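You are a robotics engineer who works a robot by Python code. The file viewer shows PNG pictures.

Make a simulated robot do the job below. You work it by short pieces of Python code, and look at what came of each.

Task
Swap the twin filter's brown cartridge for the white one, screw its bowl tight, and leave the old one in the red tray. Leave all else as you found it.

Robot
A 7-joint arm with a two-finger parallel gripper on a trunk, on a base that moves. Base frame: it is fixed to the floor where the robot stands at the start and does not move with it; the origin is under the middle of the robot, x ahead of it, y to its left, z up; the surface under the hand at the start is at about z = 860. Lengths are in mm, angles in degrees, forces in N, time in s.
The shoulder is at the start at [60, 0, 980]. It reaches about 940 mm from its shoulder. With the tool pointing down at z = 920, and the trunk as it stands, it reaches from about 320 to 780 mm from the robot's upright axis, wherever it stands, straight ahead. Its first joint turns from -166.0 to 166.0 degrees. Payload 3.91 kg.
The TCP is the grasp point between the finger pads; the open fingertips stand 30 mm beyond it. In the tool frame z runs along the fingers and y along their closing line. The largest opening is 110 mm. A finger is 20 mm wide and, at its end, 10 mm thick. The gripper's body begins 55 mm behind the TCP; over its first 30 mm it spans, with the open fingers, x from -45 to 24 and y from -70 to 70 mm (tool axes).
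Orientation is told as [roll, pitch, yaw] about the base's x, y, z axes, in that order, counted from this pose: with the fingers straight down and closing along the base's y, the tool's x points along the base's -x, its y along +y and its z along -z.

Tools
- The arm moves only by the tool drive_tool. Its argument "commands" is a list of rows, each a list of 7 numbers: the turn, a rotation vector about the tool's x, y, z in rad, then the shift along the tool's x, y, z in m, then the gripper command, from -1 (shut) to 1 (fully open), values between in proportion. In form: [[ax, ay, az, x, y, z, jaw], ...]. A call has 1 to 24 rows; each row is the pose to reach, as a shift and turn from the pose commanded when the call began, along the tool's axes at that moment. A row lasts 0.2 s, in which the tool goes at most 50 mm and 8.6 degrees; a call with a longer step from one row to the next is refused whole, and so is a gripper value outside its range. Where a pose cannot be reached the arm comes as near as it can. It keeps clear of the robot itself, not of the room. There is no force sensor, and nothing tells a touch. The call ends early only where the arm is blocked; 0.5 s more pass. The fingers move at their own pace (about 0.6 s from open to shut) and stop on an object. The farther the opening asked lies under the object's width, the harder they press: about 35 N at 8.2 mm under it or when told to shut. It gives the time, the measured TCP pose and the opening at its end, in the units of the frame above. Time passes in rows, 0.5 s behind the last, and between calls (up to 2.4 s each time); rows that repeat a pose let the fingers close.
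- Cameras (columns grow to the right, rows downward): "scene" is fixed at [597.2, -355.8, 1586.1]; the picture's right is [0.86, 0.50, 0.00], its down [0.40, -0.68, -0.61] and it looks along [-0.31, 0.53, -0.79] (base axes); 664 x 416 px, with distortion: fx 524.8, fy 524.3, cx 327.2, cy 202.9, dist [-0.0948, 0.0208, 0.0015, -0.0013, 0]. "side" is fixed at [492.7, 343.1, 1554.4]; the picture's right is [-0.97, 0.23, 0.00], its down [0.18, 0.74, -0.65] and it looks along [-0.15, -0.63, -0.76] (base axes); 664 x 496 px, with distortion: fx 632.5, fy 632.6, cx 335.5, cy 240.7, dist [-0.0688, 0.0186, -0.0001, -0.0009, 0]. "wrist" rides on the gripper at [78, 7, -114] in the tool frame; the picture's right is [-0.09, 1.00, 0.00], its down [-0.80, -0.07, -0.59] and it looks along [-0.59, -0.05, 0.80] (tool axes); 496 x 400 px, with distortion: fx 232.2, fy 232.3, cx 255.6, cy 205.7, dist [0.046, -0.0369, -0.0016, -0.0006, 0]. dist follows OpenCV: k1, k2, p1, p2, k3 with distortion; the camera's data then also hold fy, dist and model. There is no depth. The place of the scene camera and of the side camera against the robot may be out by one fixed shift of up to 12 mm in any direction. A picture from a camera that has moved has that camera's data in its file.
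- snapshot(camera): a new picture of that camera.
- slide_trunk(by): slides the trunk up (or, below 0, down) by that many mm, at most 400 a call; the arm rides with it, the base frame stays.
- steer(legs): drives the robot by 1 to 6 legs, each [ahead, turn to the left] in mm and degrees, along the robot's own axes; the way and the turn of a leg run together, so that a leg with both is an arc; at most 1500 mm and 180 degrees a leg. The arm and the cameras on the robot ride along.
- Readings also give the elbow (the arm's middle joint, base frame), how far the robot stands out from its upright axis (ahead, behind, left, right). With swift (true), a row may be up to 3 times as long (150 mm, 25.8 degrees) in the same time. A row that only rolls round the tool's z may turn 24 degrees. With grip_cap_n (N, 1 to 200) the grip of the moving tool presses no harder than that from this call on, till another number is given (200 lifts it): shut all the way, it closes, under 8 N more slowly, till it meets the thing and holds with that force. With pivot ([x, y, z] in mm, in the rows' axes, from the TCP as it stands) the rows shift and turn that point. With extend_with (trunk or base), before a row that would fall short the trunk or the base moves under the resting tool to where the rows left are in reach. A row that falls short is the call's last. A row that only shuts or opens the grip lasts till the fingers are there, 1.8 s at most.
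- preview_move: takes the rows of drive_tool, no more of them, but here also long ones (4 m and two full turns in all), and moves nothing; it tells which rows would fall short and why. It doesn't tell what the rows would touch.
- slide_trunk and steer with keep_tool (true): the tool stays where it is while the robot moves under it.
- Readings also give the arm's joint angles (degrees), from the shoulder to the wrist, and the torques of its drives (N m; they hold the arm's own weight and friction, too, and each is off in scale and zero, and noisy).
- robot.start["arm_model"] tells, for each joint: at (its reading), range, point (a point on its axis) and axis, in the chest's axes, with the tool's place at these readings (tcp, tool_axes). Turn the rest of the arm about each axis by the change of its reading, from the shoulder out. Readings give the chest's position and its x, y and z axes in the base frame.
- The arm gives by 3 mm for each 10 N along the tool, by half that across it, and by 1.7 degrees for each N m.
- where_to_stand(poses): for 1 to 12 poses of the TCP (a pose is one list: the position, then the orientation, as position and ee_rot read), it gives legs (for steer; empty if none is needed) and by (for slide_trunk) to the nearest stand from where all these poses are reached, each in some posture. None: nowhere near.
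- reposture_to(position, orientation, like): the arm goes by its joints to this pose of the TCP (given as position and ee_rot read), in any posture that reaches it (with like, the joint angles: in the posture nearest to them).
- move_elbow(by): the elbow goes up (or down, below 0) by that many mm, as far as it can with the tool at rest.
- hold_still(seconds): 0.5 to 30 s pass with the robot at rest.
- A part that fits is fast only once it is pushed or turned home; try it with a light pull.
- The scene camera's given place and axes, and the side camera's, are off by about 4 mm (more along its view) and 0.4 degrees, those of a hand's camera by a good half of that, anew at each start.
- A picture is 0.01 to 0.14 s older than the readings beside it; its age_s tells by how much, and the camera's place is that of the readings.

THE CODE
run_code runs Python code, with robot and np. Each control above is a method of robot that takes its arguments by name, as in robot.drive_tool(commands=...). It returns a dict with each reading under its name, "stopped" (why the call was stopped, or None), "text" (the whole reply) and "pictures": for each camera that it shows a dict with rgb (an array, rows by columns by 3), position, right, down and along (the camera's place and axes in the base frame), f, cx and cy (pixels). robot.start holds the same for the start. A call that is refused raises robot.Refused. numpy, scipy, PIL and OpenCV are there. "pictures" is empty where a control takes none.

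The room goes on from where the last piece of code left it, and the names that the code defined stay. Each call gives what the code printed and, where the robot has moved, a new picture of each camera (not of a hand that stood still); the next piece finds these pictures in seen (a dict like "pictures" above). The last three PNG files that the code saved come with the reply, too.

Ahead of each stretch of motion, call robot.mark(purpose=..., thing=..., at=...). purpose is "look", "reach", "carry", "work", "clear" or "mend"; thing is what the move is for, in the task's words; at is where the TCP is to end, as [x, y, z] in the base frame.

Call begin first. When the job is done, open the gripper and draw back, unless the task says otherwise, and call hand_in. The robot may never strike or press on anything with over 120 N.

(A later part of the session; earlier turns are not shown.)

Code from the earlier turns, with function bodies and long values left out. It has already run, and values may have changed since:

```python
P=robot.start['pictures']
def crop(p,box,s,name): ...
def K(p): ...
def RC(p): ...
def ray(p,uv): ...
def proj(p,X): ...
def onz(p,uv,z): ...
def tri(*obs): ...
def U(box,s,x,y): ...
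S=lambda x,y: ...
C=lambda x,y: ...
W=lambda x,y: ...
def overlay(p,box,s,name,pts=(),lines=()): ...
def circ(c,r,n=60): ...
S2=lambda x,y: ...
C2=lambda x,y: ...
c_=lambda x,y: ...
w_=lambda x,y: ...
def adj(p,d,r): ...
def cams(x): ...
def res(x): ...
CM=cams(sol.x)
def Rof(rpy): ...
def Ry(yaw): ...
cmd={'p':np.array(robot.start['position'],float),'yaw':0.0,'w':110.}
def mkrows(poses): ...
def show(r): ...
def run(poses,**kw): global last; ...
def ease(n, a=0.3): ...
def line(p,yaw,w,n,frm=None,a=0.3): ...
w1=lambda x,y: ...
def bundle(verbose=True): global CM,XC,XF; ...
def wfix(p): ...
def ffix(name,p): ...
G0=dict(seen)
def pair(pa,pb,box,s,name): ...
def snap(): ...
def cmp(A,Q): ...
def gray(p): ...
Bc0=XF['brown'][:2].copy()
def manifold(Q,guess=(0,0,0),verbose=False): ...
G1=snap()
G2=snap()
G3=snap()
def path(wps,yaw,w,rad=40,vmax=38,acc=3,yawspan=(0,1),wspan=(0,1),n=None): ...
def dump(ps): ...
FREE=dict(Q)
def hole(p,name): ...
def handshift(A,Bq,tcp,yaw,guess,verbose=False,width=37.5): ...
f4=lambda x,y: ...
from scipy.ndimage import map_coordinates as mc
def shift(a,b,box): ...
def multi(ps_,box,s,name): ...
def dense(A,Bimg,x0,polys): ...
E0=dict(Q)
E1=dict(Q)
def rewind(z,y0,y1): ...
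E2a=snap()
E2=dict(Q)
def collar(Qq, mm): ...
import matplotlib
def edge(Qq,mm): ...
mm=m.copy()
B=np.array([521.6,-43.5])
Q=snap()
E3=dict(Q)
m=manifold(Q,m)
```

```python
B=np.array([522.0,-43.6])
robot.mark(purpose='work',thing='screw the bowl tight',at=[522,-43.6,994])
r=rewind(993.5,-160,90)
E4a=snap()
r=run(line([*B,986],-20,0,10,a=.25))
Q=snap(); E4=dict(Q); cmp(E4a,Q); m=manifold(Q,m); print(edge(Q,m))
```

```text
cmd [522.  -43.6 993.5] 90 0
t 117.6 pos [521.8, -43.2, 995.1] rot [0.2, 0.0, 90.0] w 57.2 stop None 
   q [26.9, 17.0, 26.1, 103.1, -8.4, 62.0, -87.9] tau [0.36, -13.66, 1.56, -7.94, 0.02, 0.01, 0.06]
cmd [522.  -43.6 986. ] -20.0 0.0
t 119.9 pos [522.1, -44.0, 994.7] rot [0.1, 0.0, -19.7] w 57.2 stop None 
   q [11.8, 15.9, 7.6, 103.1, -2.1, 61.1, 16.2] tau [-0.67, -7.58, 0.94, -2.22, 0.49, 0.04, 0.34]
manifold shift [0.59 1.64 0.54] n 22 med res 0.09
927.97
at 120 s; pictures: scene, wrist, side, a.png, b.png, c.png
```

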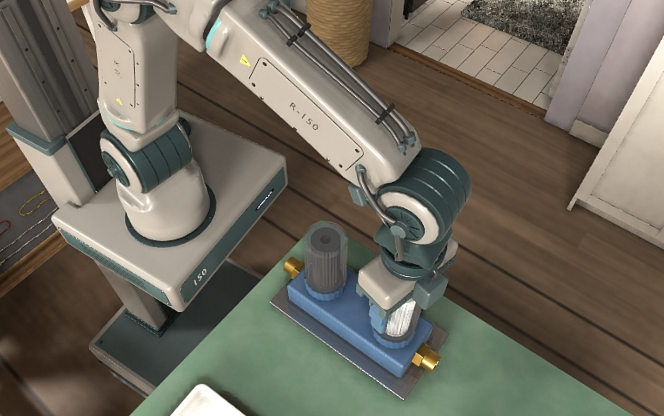

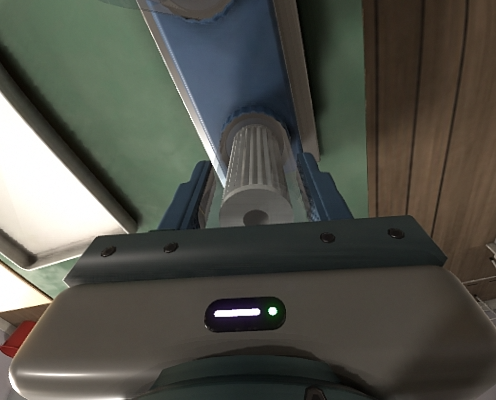

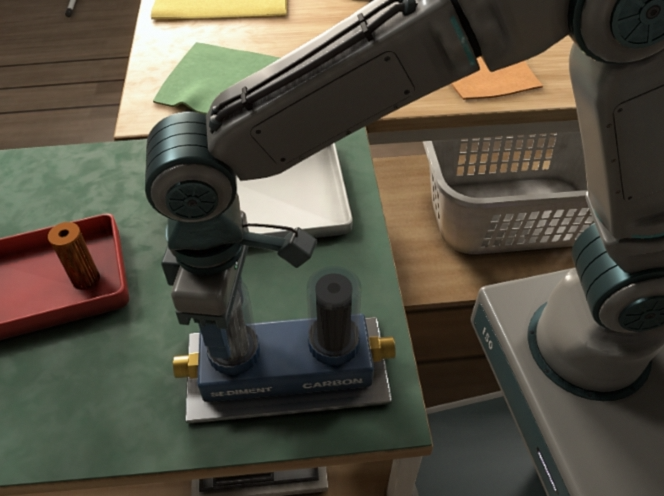

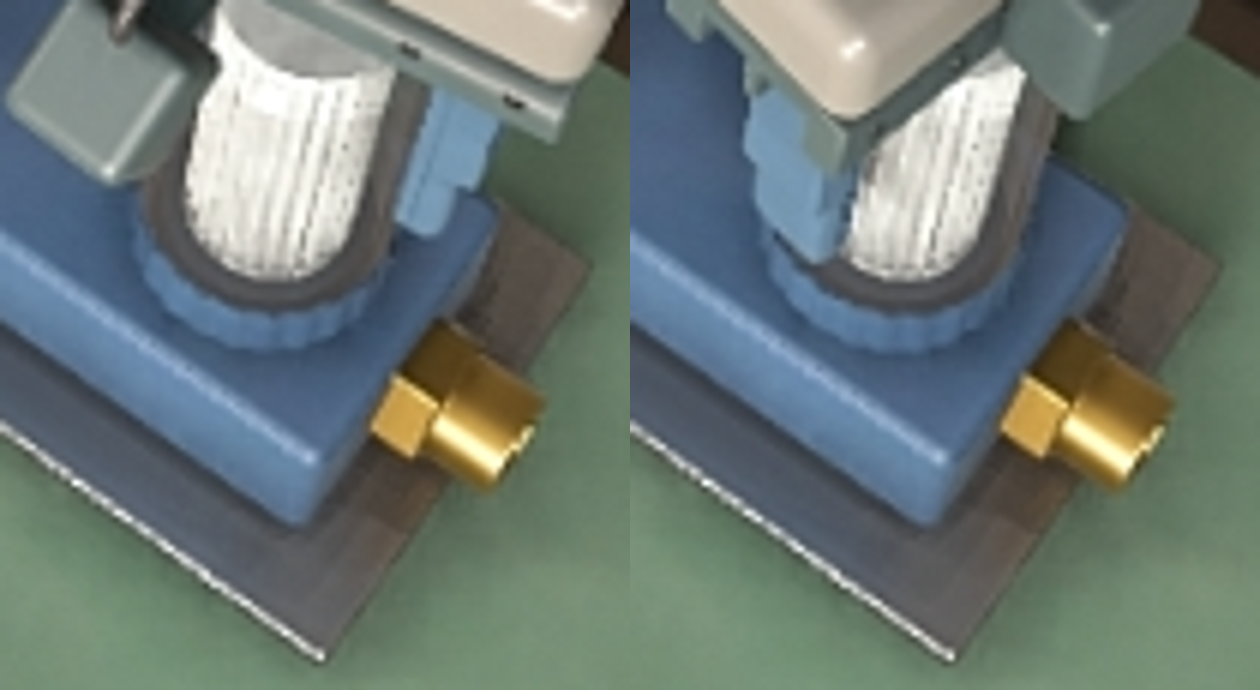

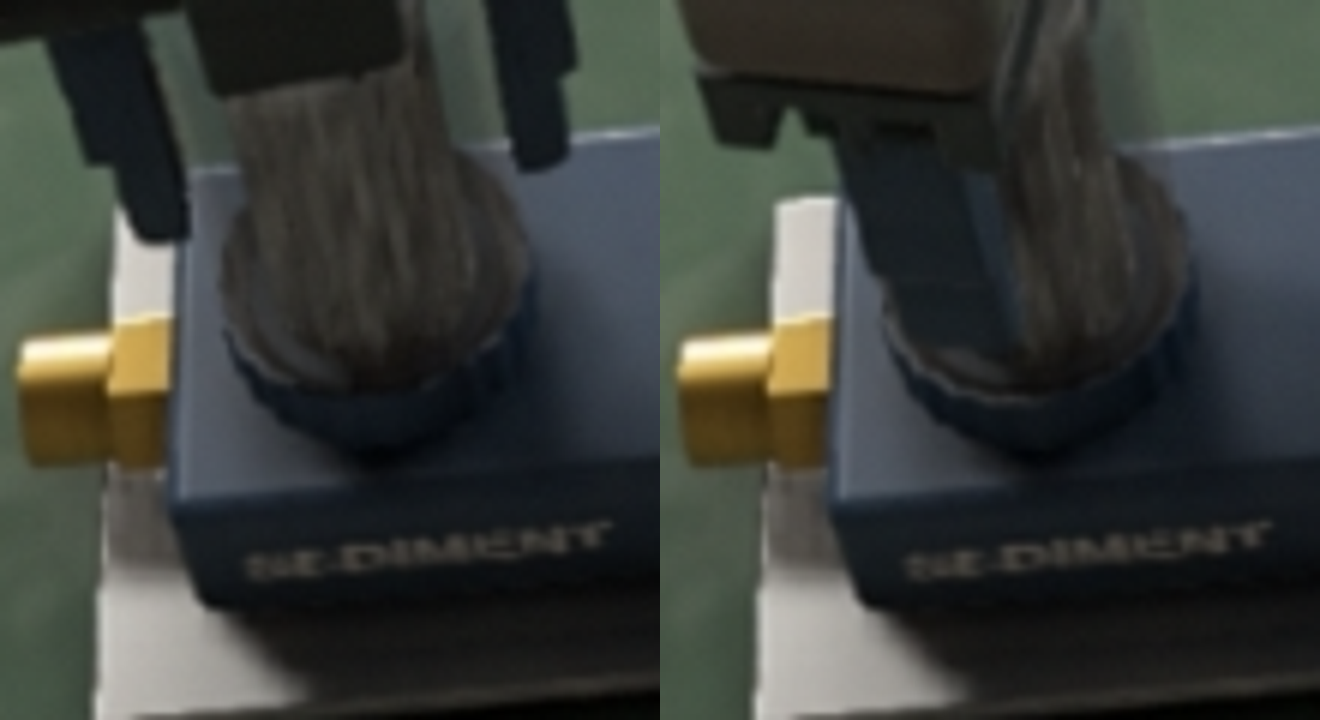

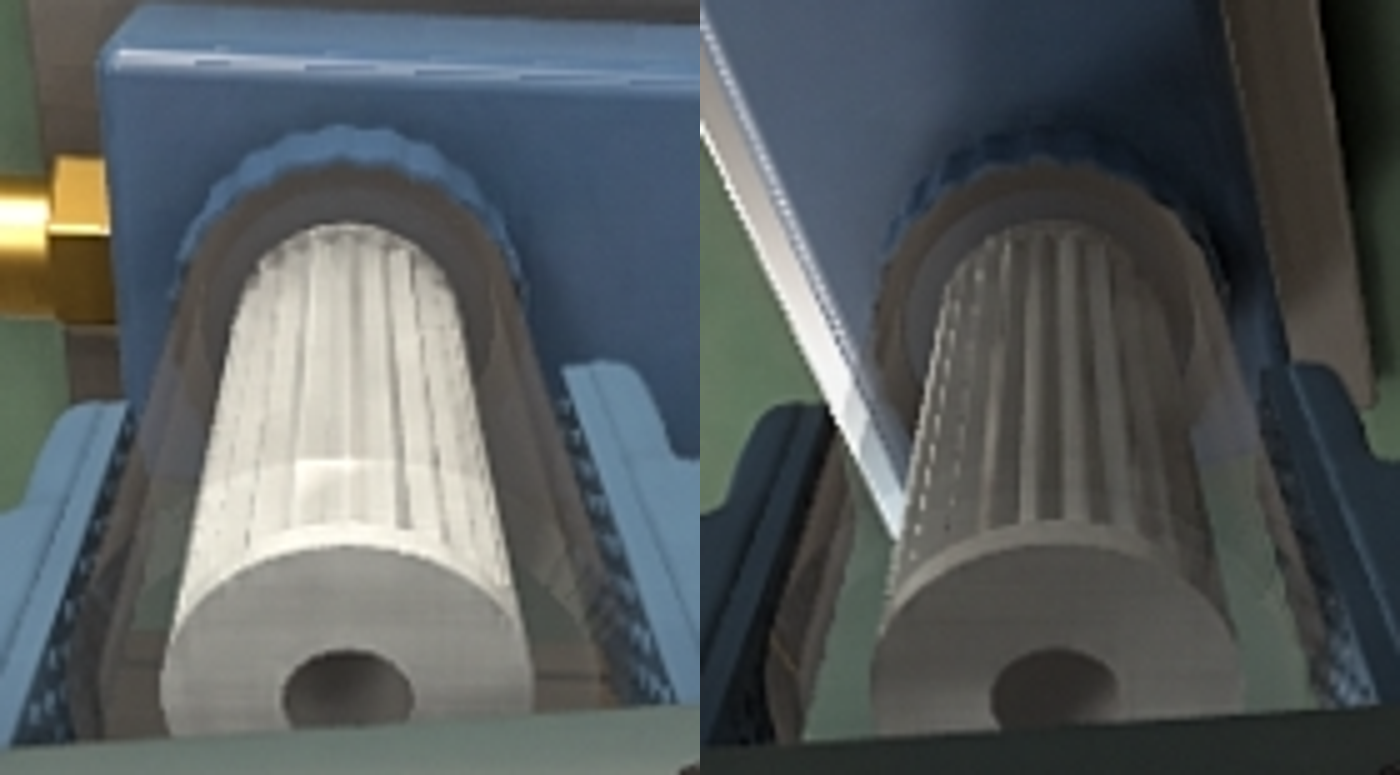

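```python
m0=m.copy()
for k in range(4):
    y=cmd['yaw']-12
    r=run(line([*B,985],y,0,3,a=.3))
    Q=snap(); m=manifold(Q,m); print('edge',edge(Q,m))
    if r['joint torques'][6]>0.8 or abs(m[2]-m0[2])>0.4: break
cmp(E4,Q)
```

```text
cmd [522.  -43.6 985. ] -32.0 0.0
t 120.8 pos [522.0, -44.1, 994.6] rot [0.1, -0.1, -31.4] w 57.2 stop None 
   q [10.2, 15.8, 5.7, 103.2, -1.6, 61.1, 27.4] tau [-0.79, -6.49, 0.64, -1.55, 0.64, -0.12, 0.38]
manifold shift [0.58 1.65 0.55] n 22 med res 0.09
edge 927.97
cmd [522.  -43.6 985. ] -44.0 0.0
t 121.9 pos [519.8, -44.7, 994.3] rot [0.0, -0.4, -41.9] w 57.9 stop None 
   q [8.6, 15.6, 3.9, 103.6, -1.5, 60.5, 37.8] tau [0.3, -7.56, -0.29, -2.53, 0.93, 0.0, 1.34]
manifold shift [0.61 1.59 0.48] n 21 med res 0.1
edge 928.16
at 122 s; pictures: scene, wrist, side, a.png, b.png, c.png
```

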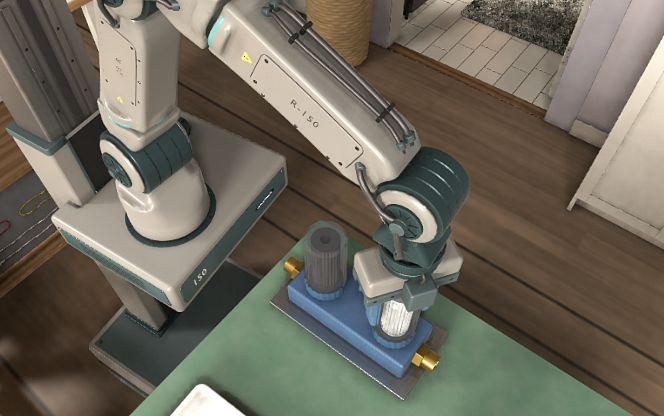

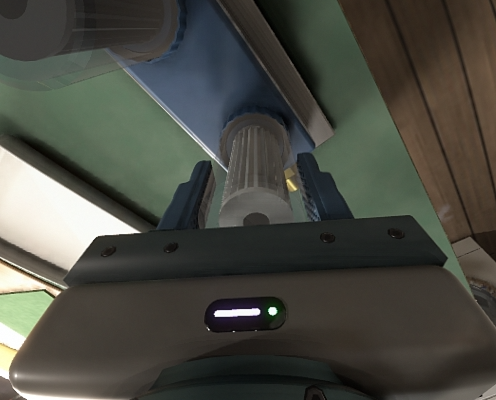

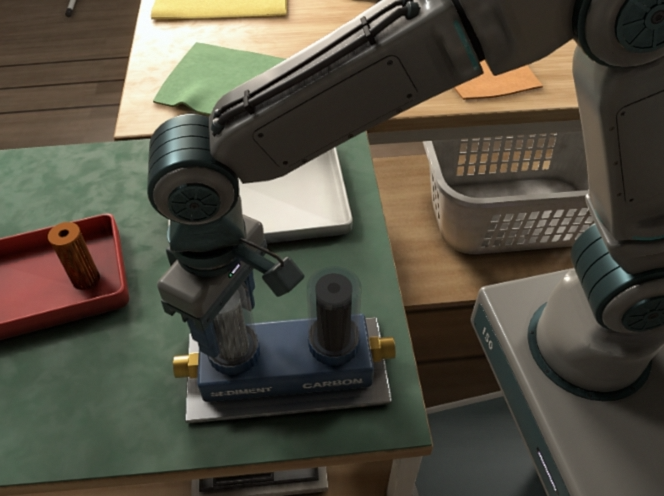

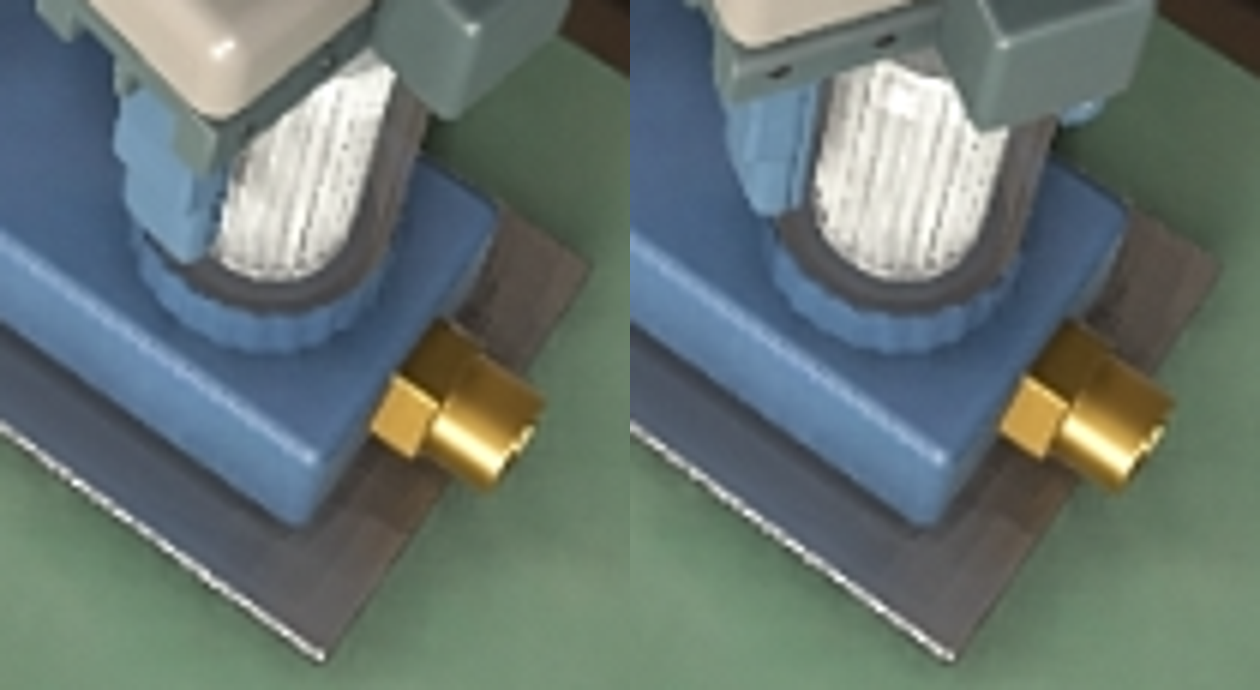

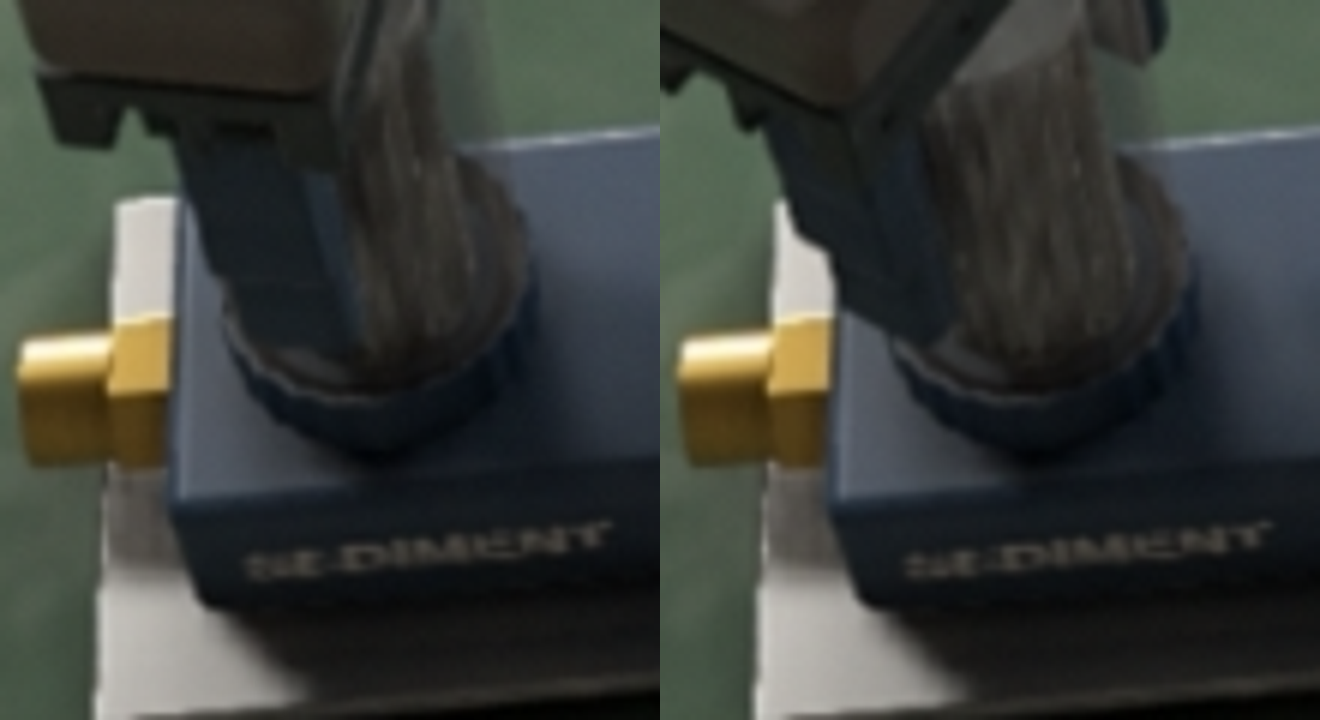

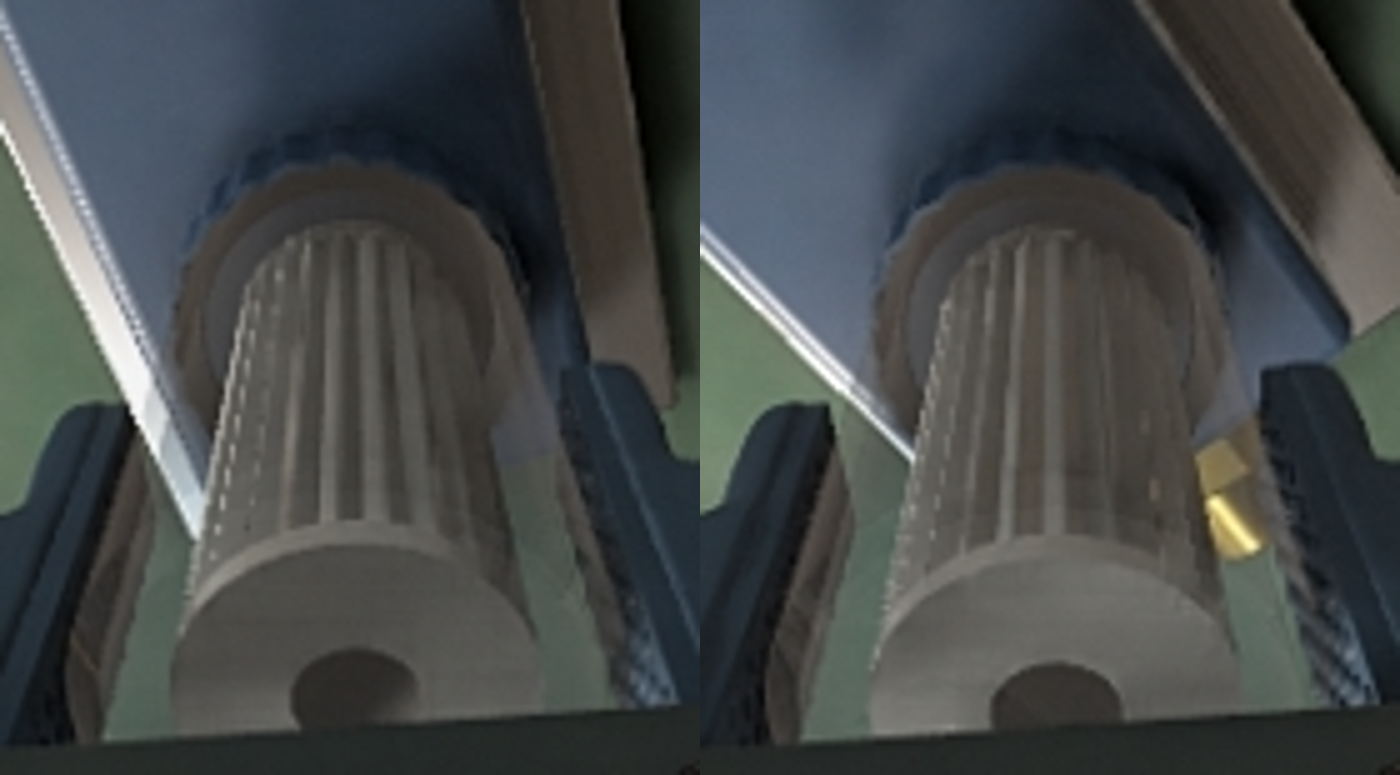

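```python
E5=dict(Q)
def knurl(Qq,mm,z=920,a=(-130,-30),cam='scene'):
    c=Bc0+mm[:2]; g=Qq[cam]['rgb'].astype(float).sum(2); an=np.arange(a[0],a[1],.5); pr=0
    for dz in (-3,-1.5,0,1.5,3):
        u=proj(CM[cam],np.c_[c[0]+29.7*np.cos(np.radians(an)),c[1]+29.7*np.sin(np.radians(an)),z+dz+0*an]); pr=pr+mc(g,[u[:,1],u[:,0]],order=3)
    pr=pr-np.polyval(np.polyfit(an,pr,4),an); w=np.hanning(len(an))
    Ns=np.arange(14,32); F=[np.sum(w*pr*np.exp(-1j*n*np.radians(an-mm[2]))) for n in Ns]
    return Ns,np.array(F)
for nm,q,m_ in [('start',P,np.zeros(3)),('G0',G0,np.zeros(3)),('E3',E3,m0),('E4a',E4a,m0),('E4',E4,m0),('E5',E5,m)]:
    Ns,F=knurl(q,m_); k=np.argmax(abs(F)); print(nm,'best N',Ns[k],[ (int(n),round(-np.degrees(np.angle(F[n-14]))/n,1)) for n in (18,20,22,24)],round(abs(F[k])))
multi([P['scene'],E4['scene'],E5['scene']],(368,318,420,354),9,'a.png')
```

```text
start best N 21 [(18, np.float64(6.4)), (20, np.float64(-1.4)), (22, np.float64(-7.6)), (24, np.float64(3.2))] 1884
G0 best N 20 [(18, np.float64(5.6)), (20, np.float64(-1.9)), (22, np.float64(-8.0)), (24, np.float64(5.1))] 1387
E3 best N 23 [(18, np.float64(-4.1)), (20, np.float64(6.2)), (22, np.float64(-0.7)), (24, np.float64(-6.1))] 1673
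E4a best N 21 [(18, np.float64(-5.0)), (20, np.float64(5.1)), (22, np.float64(-2.0)), (24, np.float64(-6.9))] 1816
E4 best N 26 [(18, np.float64(6.7)), (20, np.float64(-0.8)), (22, np.float64(-7.0)), (24, np.float64(3.2))] 1684
E5 best N 21 [(18, np.float64(-7.8)), (20, np.float64(2.9)), (22, np.float64(-4.1)), (24, np.float64(6.1))] 1959
at 122 s; pictures: a.png
```

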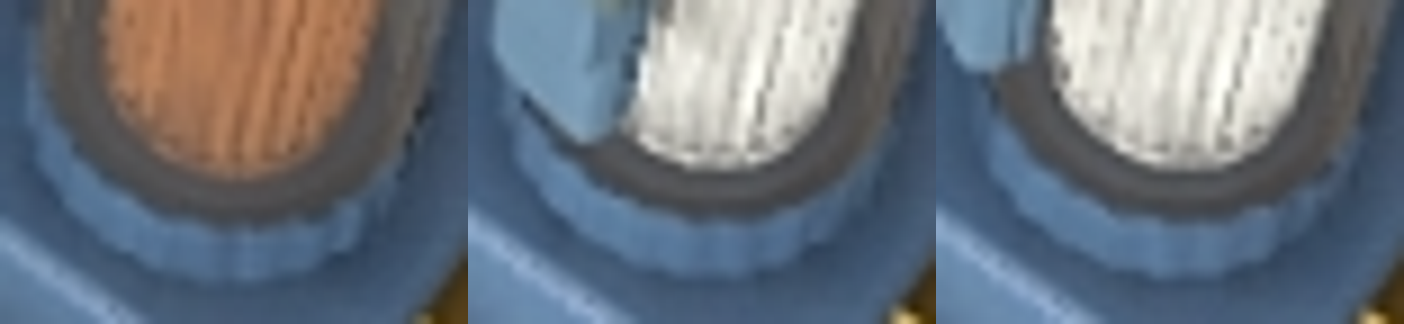

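```python
r=run(line([*B,985],-51,0,3,a=.3))
Q=snap(); E6=dict(Q); m=manifold(Q,m); print('edge',edge(Q,m))
for nm,q,m_ in [('E5',E5,np.array([0.61,1.59,.48])),('E6',E6,m)]:
    Ns,F=knurl(q,m_); print(nm,[ (int(n),round(float(-np.degrees(np.angle(F[n-14]))/n),1)) for n in (18,20,22,24)])
multi([E5['scene'],E6['scene']],(368,318,420,354),12,'a.png')
```

```text
cmd [522.  -43.6 985. ] -51.0 0.0
t 122.7 pos [522.0, -44.1, 991.6] rot [0.0, -0.3, -49.3] w 57.0 stop None 
   q [7.6, 15.8, 2.7, 103.5, -1.1, 60.6, 44.9] tau [-0.18, -8.28, 0.43, -4.2, 1.23, -0.34, 0.96]
manifold shift [0.56 1.6  0.44] n 21 med res 0.07
edge 928.18
E5 [(18, -7.8), (20, 2.9), (22, -4.1), (24, 6.1)]
E6 [(18, -8.3), (20, 2.7), (22, -4.2), (24, 6.1)]
at 123 s; pictures: scene, wrist, side, a.png
```

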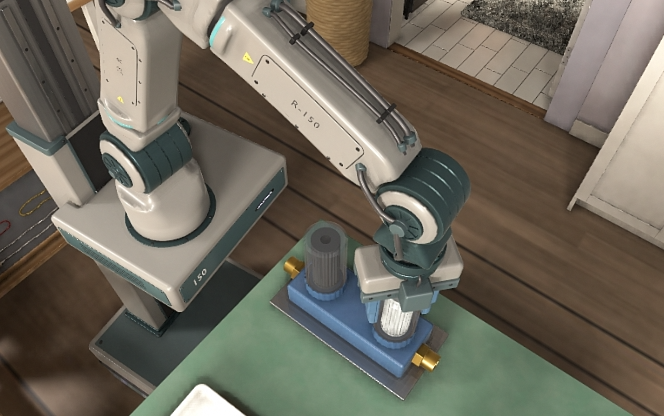

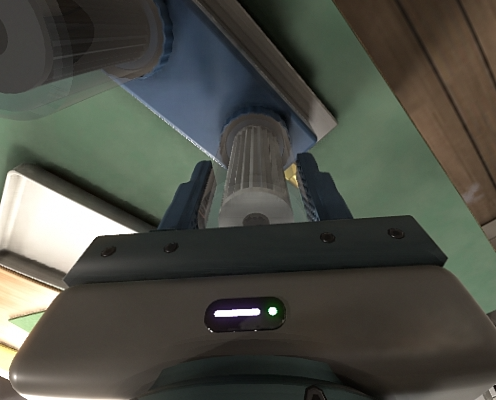

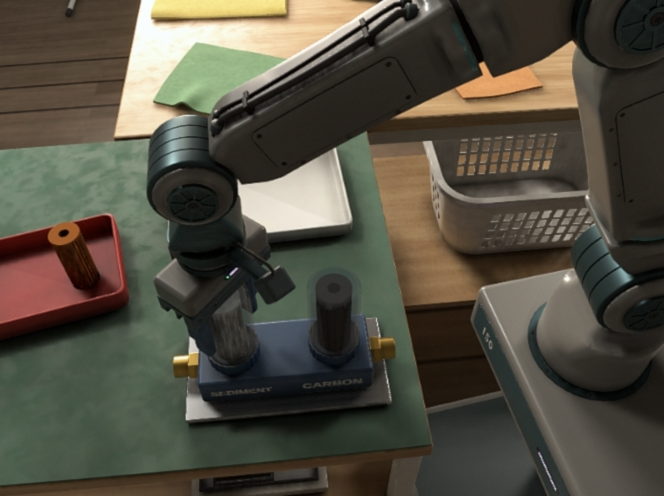

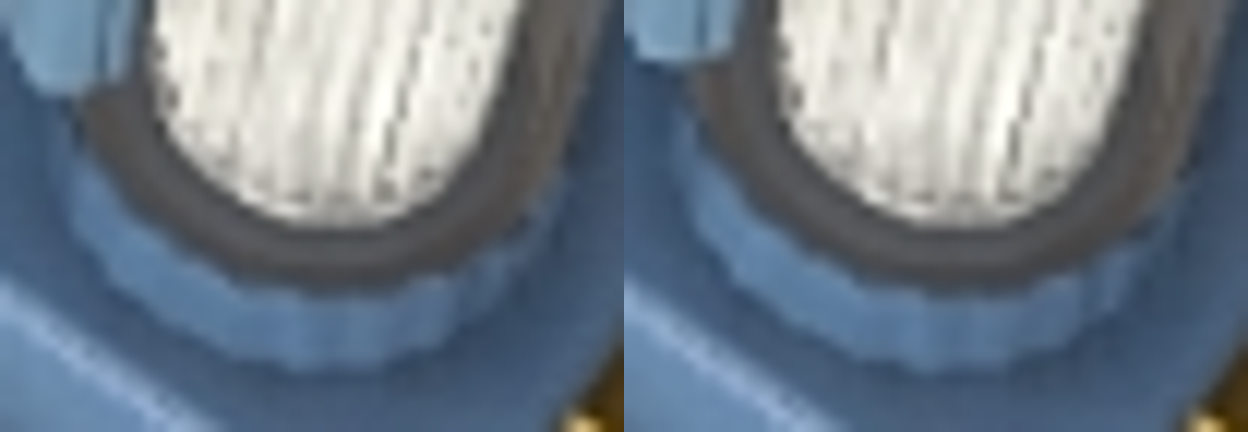

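```python
robot.mark(purpose='clear',thing='bowl',at=[470,-130,1150])
p=np.array([*B,990.])
ps=[(p,-50,0),(p,-50,90)]
r=run(ps)
ps=path([[*B,1110],[470,-130,1150]],-50,110,rad=[45],vmax=36,acc=3,wspan=(.3,.8))
r=run(ps)
Q=snap(); m=manifold(Q,m); print('edge',edge(Q,m),'start',edge(P,np.zeros(3)))
Ns,F=knurl(Q,m); print([ (int(n),round(float(-np.degrees(np.angle(F[n-14]))/n),1)) for n in (18,20,22,24)])
pair(P['side'],Q['side'],(165,255,405,425),3,'a.png')
pair(P['scene'],Q['scene'],(360,260,455,400),7,'b.png')
pair(P['side'],Q['side'],(0,120,370,350),2,'c.png')
```

```text
cmd [522.  -43.6 990. ] -50 90
t 123.8 pos [520.4, -42.8, 991.3] rot [0.0, -0.2, -50.0] w 89.7 stop None 
   q [7.5, 15.7, 2.6, 103.8, -0.9, 60.5, 45.5] tau [0.14, -15.13, 0.31, -7.84, -0.04, -0.16, 0.1]
cmd [ 470. -130. 1150.] -50.0 110.0
t 126.2 pos [468.7, -129.6, 1151.7] rot [0.3, -0.2, -50.0] w 110.0 stop None 
   q [15.1, 5.8, -2.8, 89.9, 0.5, 84.0, 31.9] tau [0.63, -11.39, 0.08, -8.34, -0.11, -0.06, 0.02]
manifold shift [0.56 1.64 0.44] n 22 med res 0.12
edge 928.19 start 929.28
[(18, -8.2), (20, 2.8), (22, -4.2), (24, 5.8)]
at 126 s; pictures: scene, wrist, side, a.png, b.png, c.png
```

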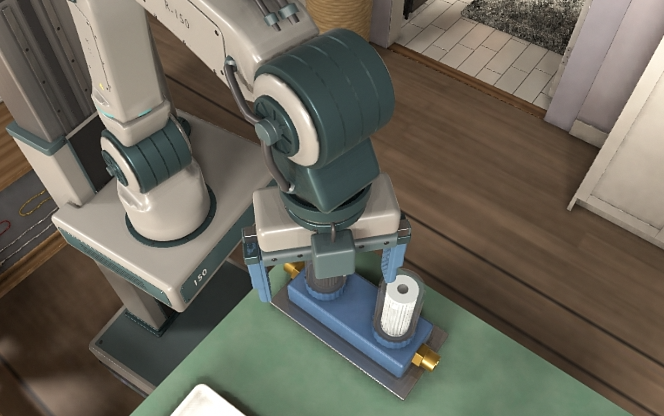

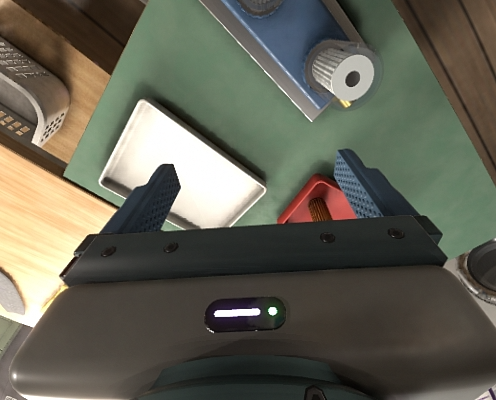

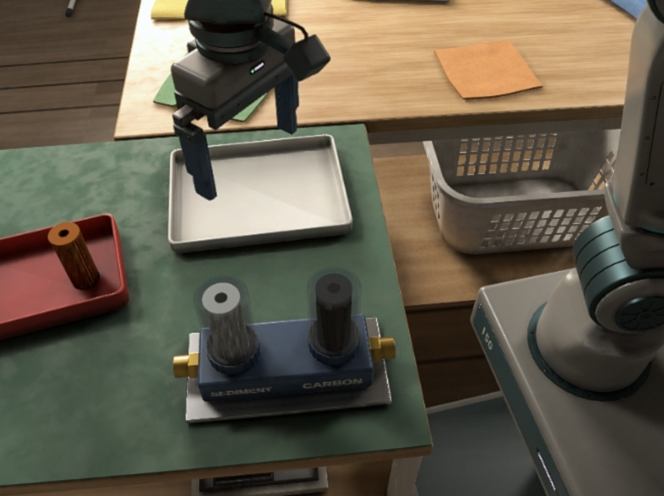

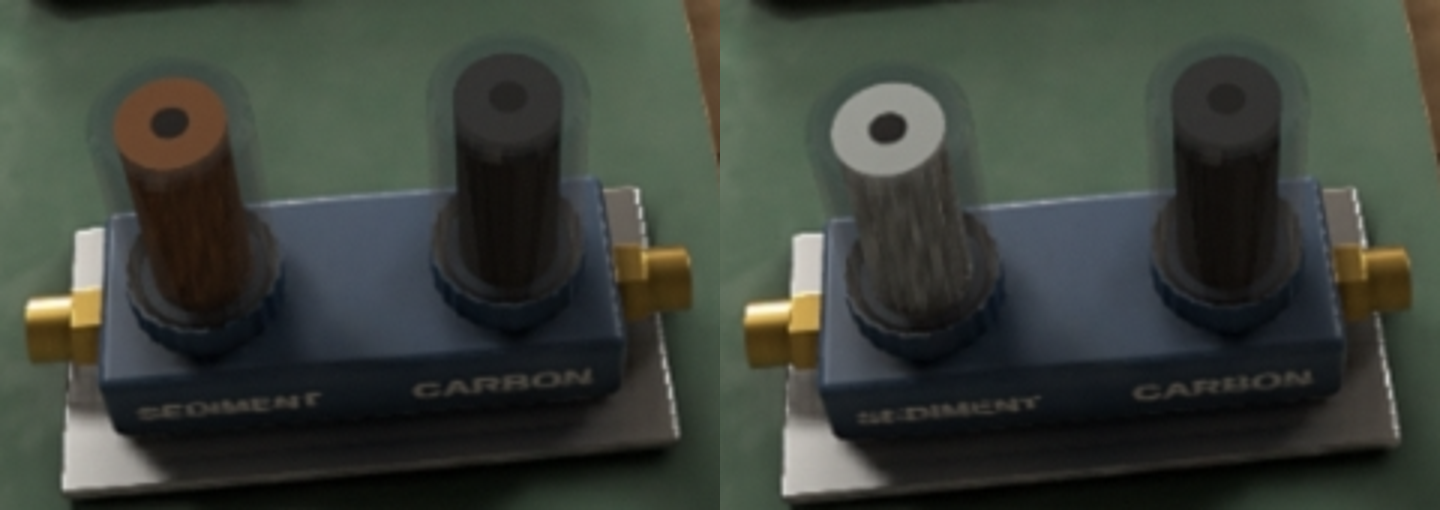

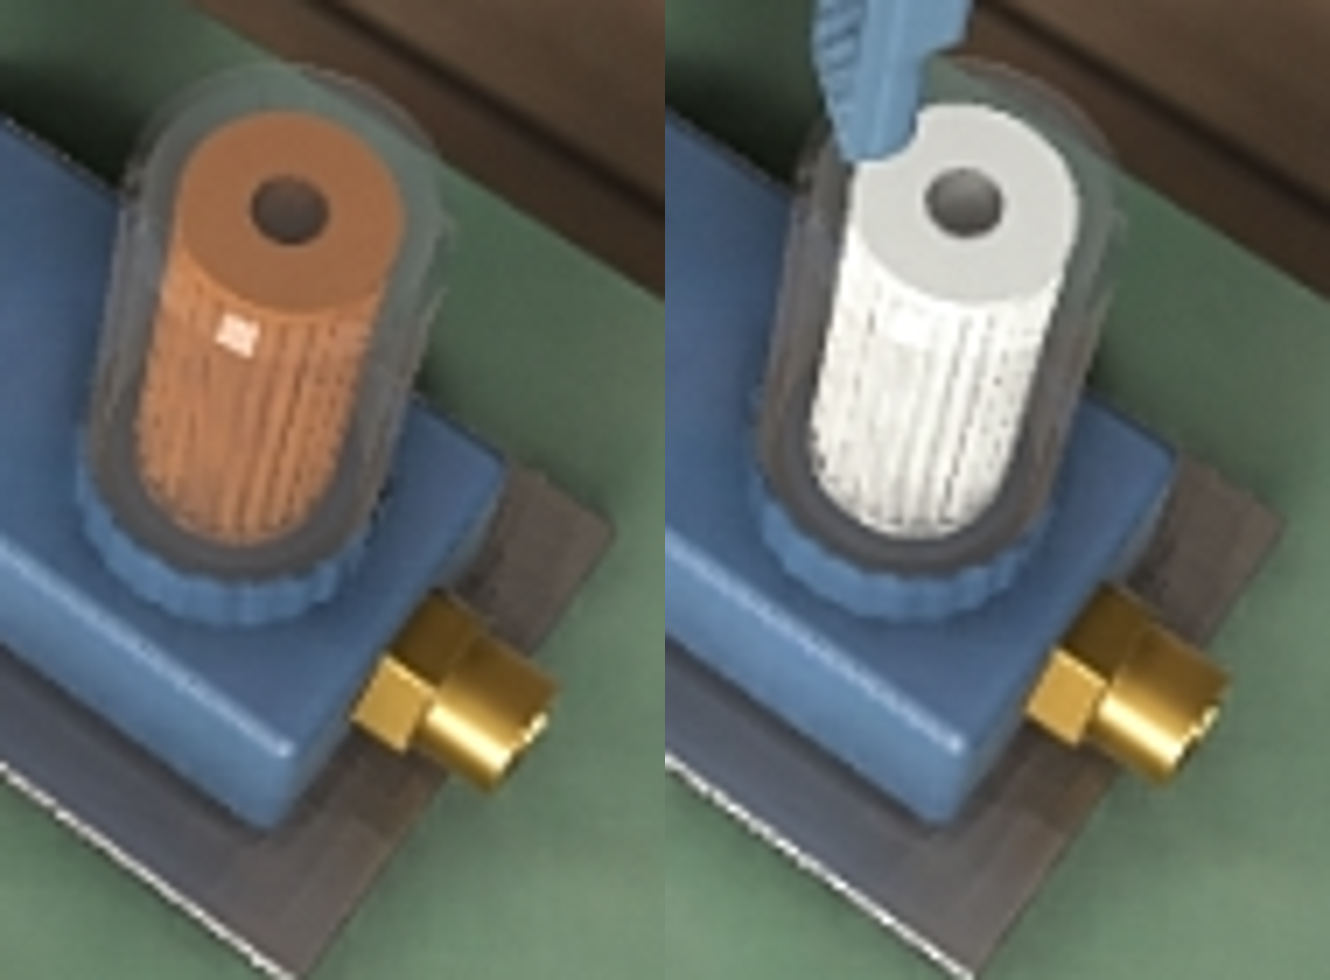

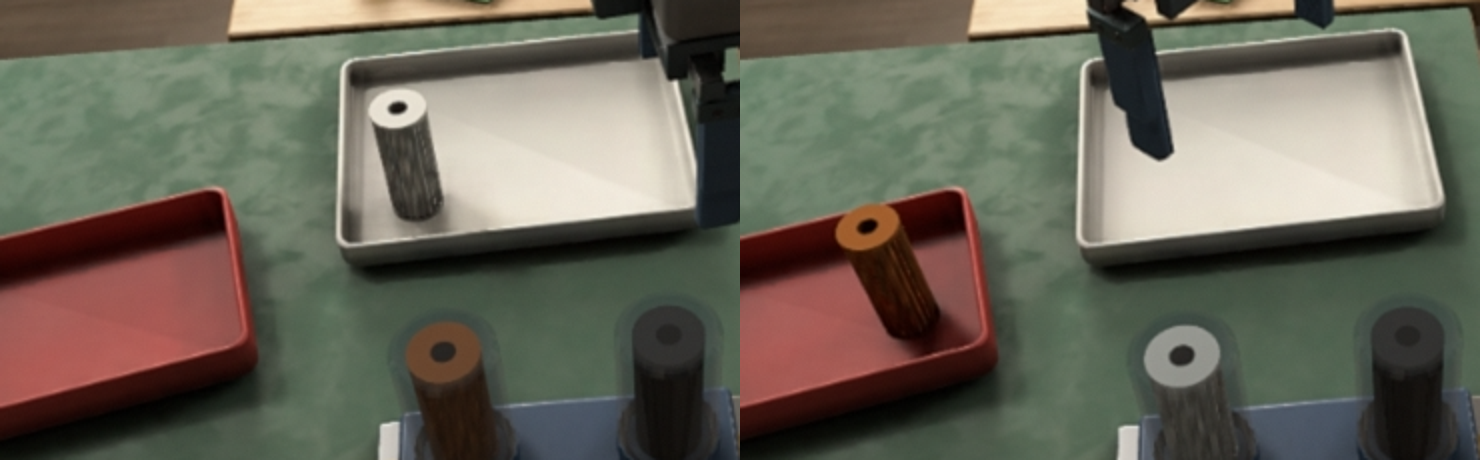

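Request:
hand_in()

```text
Handed in.
```

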